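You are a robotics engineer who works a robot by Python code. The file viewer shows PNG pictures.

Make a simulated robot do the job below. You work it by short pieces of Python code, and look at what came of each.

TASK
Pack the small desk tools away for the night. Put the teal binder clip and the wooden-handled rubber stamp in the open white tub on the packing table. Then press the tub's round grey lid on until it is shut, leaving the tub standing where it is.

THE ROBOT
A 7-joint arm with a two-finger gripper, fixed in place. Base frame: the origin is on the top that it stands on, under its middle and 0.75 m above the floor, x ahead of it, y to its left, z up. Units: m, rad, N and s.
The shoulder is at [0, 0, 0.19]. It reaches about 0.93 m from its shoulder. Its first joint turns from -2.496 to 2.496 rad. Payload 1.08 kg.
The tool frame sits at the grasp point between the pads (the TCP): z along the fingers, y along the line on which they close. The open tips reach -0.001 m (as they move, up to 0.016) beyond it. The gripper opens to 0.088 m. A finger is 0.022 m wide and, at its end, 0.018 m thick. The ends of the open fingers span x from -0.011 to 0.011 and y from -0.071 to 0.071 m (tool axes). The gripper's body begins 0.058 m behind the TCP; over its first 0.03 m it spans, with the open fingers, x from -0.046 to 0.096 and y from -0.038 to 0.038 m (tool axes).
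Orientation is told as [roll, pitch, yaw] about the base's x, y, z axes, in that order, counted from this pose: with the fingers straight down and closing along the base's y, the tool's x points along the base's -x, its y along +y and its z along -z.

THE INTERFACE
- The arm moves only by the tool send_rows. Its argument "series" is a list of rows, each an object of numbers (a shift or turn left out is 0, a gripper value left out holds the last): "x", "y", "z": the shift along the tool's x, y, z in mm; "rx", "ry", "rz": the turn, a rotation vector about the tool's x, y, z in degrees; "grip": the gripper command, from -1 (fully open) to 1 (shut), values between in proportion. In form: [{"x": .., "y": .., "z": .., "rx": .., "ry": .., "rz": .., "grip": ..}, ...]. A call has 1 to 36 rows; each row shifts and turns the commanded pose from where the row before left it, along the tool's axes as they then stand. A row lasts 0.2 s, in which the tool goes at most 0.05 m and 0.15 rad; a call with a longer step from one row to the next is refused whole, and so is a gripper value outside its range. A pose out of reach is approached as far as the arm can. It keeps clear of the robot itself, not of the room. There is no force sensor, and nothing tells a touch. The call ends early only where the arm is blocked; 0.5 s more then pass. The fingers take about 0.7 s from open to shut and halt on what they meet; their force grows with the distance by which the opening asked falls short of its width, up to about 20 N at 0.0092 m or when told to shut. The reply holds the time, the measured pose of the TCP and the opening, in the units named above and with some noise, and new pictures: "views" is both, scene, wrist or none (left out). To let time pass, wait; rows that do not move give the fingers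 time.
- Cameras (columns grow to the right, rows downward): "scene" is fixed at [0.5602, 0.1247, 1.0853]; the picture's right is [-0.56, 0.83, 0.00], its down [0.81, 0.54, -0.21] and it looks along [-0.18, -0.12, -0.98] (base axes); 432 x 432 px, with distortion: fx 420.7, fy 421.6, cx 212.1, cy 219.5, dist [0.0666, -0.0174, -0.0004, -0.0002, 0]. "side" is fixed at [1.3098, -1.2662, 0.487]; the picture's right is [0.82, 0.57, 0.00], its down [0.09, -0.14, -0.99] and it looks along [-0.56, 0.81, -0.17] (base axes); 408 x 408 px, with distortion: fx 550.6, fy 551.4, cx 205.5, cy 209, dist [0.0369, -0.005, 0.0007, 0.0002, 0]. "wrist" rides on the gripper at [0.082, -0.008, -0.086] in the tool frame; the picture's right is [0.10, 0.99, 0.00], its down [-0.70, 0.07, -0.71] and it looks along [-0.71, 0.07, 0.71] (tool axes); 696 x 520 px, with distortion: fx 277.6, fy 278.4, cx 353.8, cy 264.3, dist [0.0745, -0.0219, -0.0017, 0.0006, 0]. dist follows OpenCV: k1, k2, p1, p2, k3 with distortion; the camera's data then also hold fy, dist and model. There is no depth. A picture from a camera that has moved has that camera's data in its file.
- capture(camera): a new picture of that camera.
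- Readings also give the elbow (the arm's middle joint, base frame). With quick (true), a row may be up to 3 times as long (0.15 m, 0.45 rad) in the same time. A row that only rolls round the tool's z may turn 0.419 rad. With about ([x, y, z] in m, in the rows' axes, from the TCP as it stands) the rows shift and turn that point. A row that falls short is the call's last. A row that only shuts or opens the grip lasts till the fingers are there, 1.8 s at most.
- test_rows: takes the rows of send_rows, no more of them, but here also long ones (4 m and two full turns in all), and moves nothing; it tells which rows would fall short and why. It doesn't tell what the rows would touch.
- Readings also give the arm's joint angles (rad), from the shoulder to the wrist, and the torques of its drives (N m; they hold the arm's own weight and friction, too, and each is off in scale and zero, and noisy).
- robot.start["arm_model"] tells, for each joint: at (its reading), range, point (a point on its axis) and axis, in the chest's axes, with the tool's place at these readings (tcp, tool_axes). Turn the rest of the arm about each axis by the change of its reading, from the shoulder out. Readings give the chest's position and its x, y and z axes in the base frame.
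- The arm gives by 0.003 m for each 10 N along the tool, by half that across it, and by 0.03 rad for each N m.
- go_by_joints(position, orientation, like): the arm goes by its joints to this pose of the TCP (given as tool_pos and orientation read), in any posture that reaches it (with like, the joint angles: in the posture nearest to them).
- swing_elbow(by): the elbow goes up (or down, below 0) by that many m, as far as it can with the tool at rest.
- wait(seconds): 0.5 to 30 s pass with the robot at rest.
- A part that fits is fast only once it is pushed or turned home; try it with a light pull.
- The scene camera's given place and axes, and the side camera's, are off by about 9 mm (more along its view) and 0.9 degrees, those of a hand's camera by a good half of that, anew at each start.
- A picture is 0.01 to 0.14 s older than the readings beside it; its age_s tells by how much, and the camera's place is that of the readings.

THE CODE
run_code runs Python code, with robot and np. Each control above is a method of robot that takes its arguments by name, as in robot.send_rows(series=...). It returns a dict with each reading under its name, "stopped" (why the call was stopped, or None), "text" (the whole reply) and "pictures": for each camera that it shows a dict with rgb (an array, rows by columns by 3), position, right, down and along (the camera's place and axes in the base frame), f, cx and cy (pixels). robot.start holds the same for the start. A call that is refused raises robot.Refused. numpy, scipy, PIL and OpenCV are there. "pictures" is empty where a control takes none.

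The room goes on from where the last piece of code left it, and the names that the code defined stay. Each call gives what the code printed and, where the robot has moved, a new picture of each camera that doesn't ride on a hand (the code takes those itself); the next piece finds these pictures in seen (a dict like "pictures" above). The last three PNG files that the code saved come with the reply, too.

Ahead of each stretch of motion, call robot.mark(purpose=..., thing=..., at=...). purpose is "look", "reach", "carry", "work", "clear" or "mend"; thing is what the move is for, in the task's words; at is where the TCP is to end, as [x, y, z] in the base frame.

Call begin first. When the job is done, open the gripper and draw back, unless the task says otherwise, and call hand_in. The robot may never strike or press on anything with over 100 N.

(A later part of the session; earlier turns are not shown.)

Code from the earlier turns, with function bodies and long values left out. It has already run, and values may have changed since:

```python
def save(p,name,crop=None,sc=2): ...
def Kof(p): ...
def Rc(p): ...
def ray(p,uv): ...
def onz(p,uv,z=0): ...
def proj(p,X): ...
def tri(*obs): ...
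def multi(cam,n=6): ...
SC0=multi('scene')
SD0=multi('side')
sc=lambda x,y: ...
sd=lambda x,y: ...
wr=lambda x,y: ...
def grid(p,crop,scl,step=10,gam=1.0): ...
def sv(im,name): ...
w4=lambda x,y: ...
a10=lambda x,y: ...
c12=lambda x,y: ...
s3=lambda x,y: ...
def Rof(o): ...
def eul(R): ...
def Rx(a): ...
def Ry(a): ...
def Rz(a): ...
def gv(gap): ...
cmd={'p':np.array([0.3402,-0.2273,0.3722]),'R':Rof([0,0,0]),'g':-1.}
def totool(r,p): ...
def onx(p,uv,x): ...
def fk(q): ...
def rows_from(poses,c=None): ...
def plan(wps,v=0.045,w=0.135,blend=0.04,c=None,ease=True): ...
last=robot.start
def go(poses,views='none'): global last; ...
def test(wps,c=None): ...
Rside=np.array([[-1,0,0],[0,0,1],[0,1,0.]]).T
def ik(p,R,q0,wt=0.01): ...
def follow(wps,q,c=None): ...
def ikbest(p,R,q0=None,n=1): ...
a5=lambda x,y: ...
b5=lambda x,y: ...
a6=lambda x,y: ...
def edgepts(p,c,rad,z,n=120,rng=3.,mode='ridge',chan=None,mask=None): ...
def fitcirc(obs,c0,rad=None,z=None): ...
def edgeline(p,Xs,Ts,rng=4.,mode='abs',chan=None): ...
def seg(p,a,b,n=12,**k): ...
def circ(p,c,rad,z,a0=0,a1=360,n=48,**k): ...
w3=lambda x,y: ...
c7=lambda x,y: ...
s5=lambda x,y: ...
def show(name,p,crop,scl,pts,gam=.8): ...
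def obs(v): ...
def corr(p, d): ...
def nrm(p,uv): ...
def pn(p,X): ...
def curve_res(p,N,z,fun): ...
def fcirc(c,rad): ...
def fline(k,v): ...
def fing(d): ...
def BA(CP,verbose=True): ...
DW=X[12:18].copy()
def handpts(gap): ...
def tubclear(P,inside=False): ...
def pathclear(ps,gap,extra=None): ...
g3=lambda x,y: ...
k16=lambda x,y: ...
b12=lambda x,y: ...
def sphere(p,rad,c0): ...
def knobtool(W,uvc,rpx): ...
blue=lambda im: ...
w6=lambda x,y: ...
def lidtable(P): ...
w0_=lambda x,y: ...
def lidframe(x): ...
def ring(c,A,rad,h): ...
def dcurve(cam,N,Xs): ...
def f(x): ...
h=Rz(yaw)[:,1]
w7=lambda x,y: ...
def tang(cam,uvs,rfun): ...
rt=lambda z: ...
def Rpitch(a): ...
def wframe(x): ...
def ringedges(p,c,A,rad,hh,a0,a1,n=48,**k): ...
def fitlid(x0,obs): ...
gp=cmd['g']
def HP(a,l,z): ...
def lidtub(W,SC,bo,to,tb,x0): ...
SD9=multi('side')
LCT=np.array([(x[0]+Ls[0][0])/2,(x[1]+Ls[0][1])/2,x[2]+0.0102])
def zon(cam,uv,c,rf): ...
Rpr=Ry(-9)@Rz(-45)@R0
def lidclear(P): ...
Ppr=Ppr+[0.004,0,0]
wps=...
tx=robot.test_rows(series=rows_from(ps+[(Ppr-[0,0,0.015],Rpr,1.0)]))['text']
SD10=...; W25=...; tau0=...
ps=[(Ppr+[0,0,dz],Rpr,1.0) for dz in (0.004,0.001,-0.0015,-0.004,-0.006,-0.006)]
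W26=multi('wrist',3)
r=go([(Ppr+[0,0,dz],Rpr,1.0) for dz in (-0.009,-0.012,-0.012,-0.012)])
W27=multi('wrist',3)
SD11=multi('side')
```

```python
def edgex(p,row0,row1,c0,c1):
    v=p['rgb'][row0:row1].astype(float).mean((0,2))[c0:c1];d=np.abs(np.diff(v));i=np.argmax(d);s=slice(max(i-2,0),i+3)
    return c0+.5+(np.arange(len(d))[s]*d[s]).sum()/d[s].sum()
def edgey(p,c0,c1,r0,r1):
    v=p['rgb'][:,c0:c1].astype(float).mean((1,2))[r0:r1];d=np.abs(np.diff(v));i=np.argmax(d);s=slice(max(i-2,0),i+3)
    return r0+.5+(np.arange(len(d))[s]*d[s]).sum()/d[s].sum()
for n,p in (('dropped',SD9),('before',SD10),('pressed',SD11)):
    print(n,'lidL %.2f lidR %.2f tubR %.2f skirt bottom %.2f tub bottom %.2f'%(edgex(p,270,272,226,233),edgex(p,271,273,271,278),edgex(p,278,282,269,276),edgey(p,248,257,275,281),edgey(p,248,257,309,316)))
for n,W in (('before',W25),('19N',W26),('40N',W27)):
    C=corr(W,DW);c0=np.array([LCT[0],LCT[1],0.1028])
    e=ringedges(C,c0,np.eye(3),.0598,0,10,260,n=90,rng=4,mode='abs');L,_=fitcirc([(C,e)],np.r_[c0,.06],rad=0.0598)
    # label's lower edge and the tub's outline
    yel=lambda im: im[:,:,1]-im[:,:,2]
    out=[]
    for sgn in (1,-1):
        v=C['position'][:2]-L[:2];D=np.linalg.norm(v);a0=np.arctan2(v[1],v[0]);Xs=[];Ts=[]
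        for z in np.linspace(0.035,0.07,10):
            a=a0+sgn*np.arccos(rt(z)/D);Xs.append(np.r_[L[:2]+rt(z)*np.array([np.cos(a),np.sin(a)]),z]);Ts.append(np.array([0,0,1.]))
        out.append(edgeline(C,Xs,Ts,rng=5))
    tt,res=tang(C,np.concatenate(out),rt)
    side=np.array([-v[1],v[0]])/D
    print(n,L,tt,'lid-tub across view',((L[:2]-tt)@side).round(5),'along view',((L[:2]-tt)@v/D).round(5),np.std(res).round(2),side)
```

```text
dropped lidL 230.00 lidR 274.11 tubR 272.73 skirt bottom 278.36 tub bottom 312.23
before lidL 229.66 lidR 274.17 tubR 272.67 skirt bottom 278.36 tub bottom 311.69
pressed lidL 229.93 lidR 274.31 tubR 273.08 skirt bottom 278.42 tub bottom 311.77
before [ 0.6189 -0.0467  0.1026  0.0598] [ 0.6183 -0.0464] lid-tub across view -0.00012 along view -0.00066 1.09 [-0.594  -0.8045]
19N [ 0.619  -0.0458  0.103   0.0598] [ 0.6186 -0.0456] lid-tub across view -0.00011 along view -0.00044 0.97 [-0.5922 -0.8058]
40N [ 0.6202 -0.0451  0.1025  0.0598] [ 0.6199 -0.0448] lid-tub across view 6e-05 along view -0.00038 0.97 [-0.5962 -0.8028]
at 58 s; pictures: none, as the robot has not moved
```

```python
robot.mark(purpose='work',thing="tub's round grey lid",at=Ppr.tolist())
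r=go([(Ppr+[0,0,dz],Rpr,1.0) for dz in (-0.0142,-0.0142)]);print('dtau',np.array(r['joint torques'])-tau0)
Pout=np.array([0.53,-0.075,0.23])
robot.mark(purpose='clear',thing="tub's round grey lid",at=Pout.tolist())
ps=[(Ppr+[0,0,-0.006],Rpr,1.0),(Ppr+[0,0,0.006],Rpr,1.0)]
ps+=plan([(Ppr+[-0.008,-0.002,0.05],Rpr,0.6,0.03),(Pout,Rpr,-1.0,0.04)],blend=0.02,c={'p':ps[-1][0],'R':Rpr,'g':1.0})
print(robot.test_rows(series=rows_from(ps))['text'])
r=go(ps)
W28=multi('wrist',3);save(W28,'w.png',None,2)
SCf=multi('scene');SDf=multi('side')
sv(np.hstack([grid(SC0,(90,150,390,420),3,step=50),grid(SCf,(90,150,390,420),3,step=50)]),'a.png')
sv(np.hstack([grid(SD0,(215,240,310,320),8),grid(SDf,(215,240,310,320),8)]),'b.png')
C=corr(W28,DW);c0=np.array([LCT[0],LCT[1],0.1028])
print(fitcirc([(C,ringedges(C,c0,np.eye(3),.0598,0,0,360,n=90,rng=3,mode='abs'))],np.r_[c0,.06],rad=0.0598))
print('skirt bottom row',edgey(SDf,248,257,275,281))
```

```text
t 58.8 pos [0.6233, -0.0462, 0.1169] err [ 0.001  -0.0008  0.0123] rot err [-0.0056 -0.0131 -0.0018] gap 0.0 
 q [0.391, 0.515, -0.213, 0.005, 0.0, 0.469, 0.824] tau [-0.76, 21.65, -0.86, 17.01, 0.22, 1.14, -0.08]
dtau [-1.42 30.89 -0.42 19.69  0.12  1.19 -0.03]
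every row is in reach
t 60.9 pos [0.527, -0.0754, 0.2304] err [-0.003  -0.0004  0.0004] rot err [-0.0026 -0.0018  0.0005] gap 0.088 
 q [0.492, 0.274, -0.262, 0.243, 0.394, 0.379, 0.579] tau [0.64, -7.7, 1.31, -2.19, -0.06, -0.1, -0.04]
(array([ 0.6189, -0.0454,  0.1023,  0.0598]), 0.10587734234721383)
skirt bottom row 278.06742010911927
at 61 s; pictures: scene, side, w.png, a.png, b.png
```

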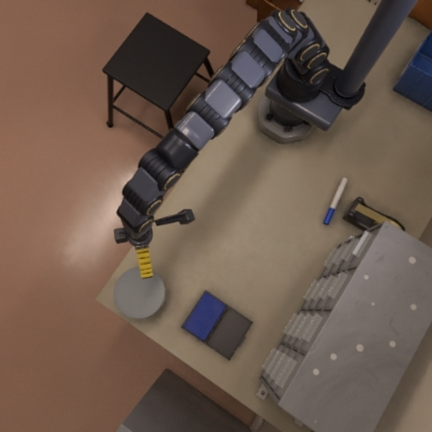

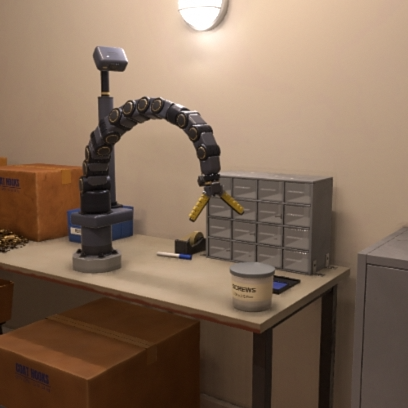

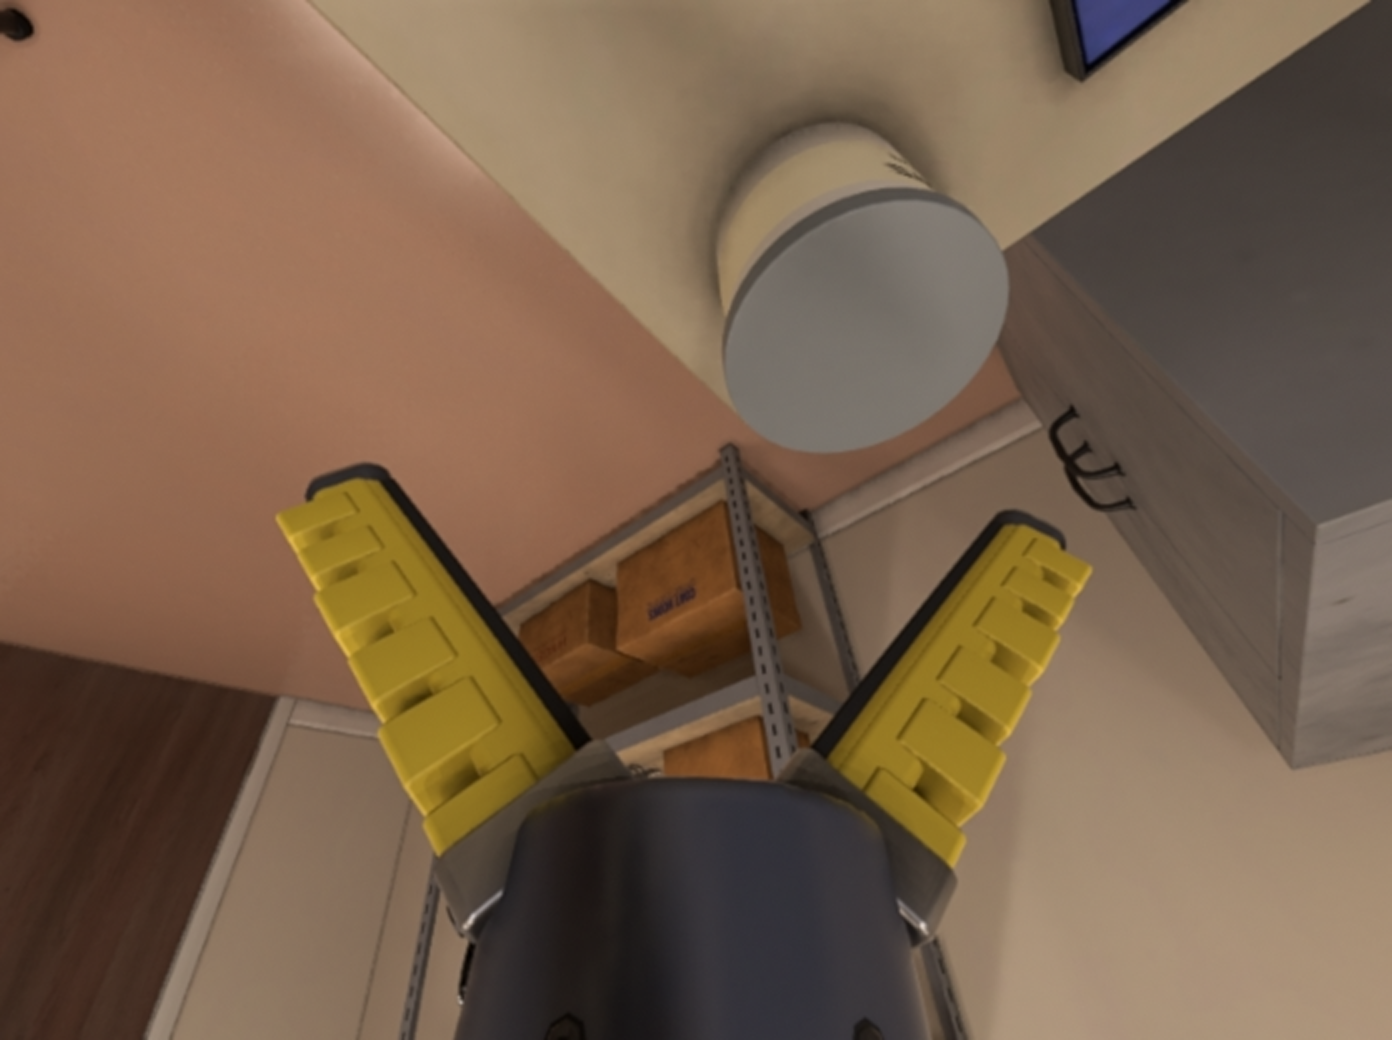

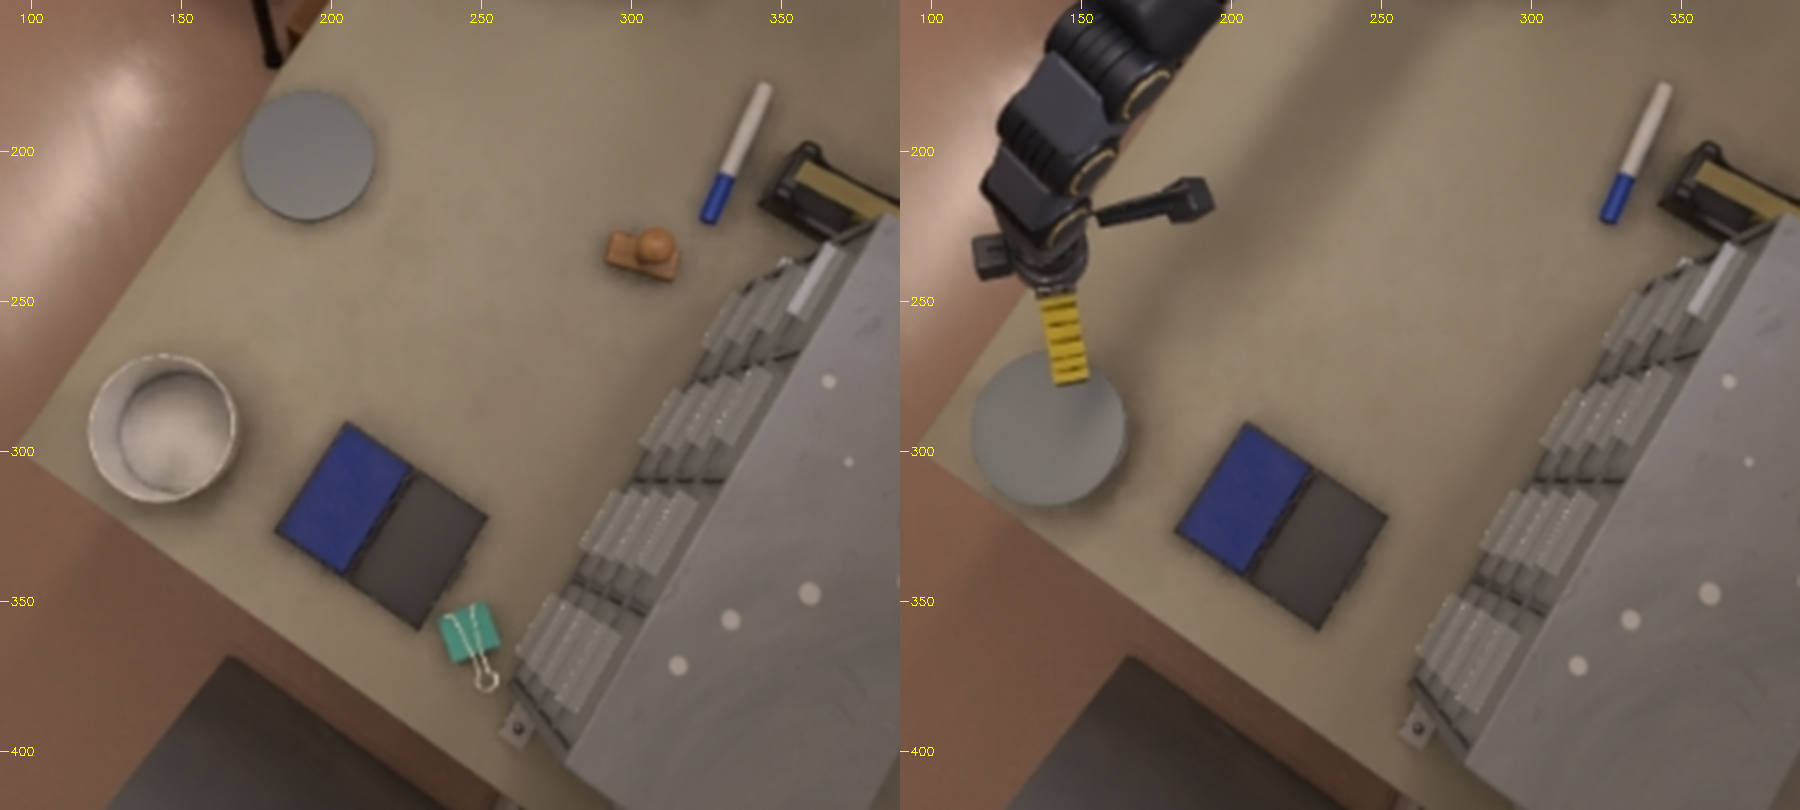

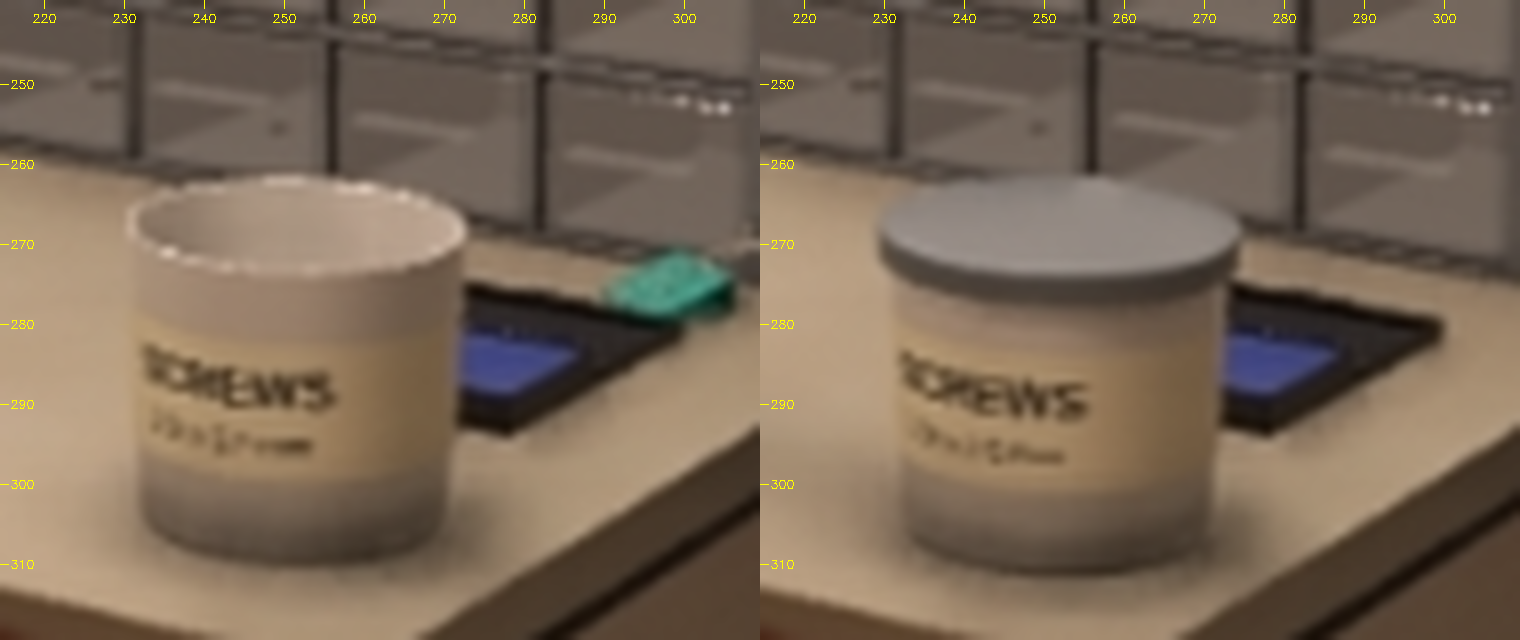

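Request:
hand_in()

```text
Handed in.
```

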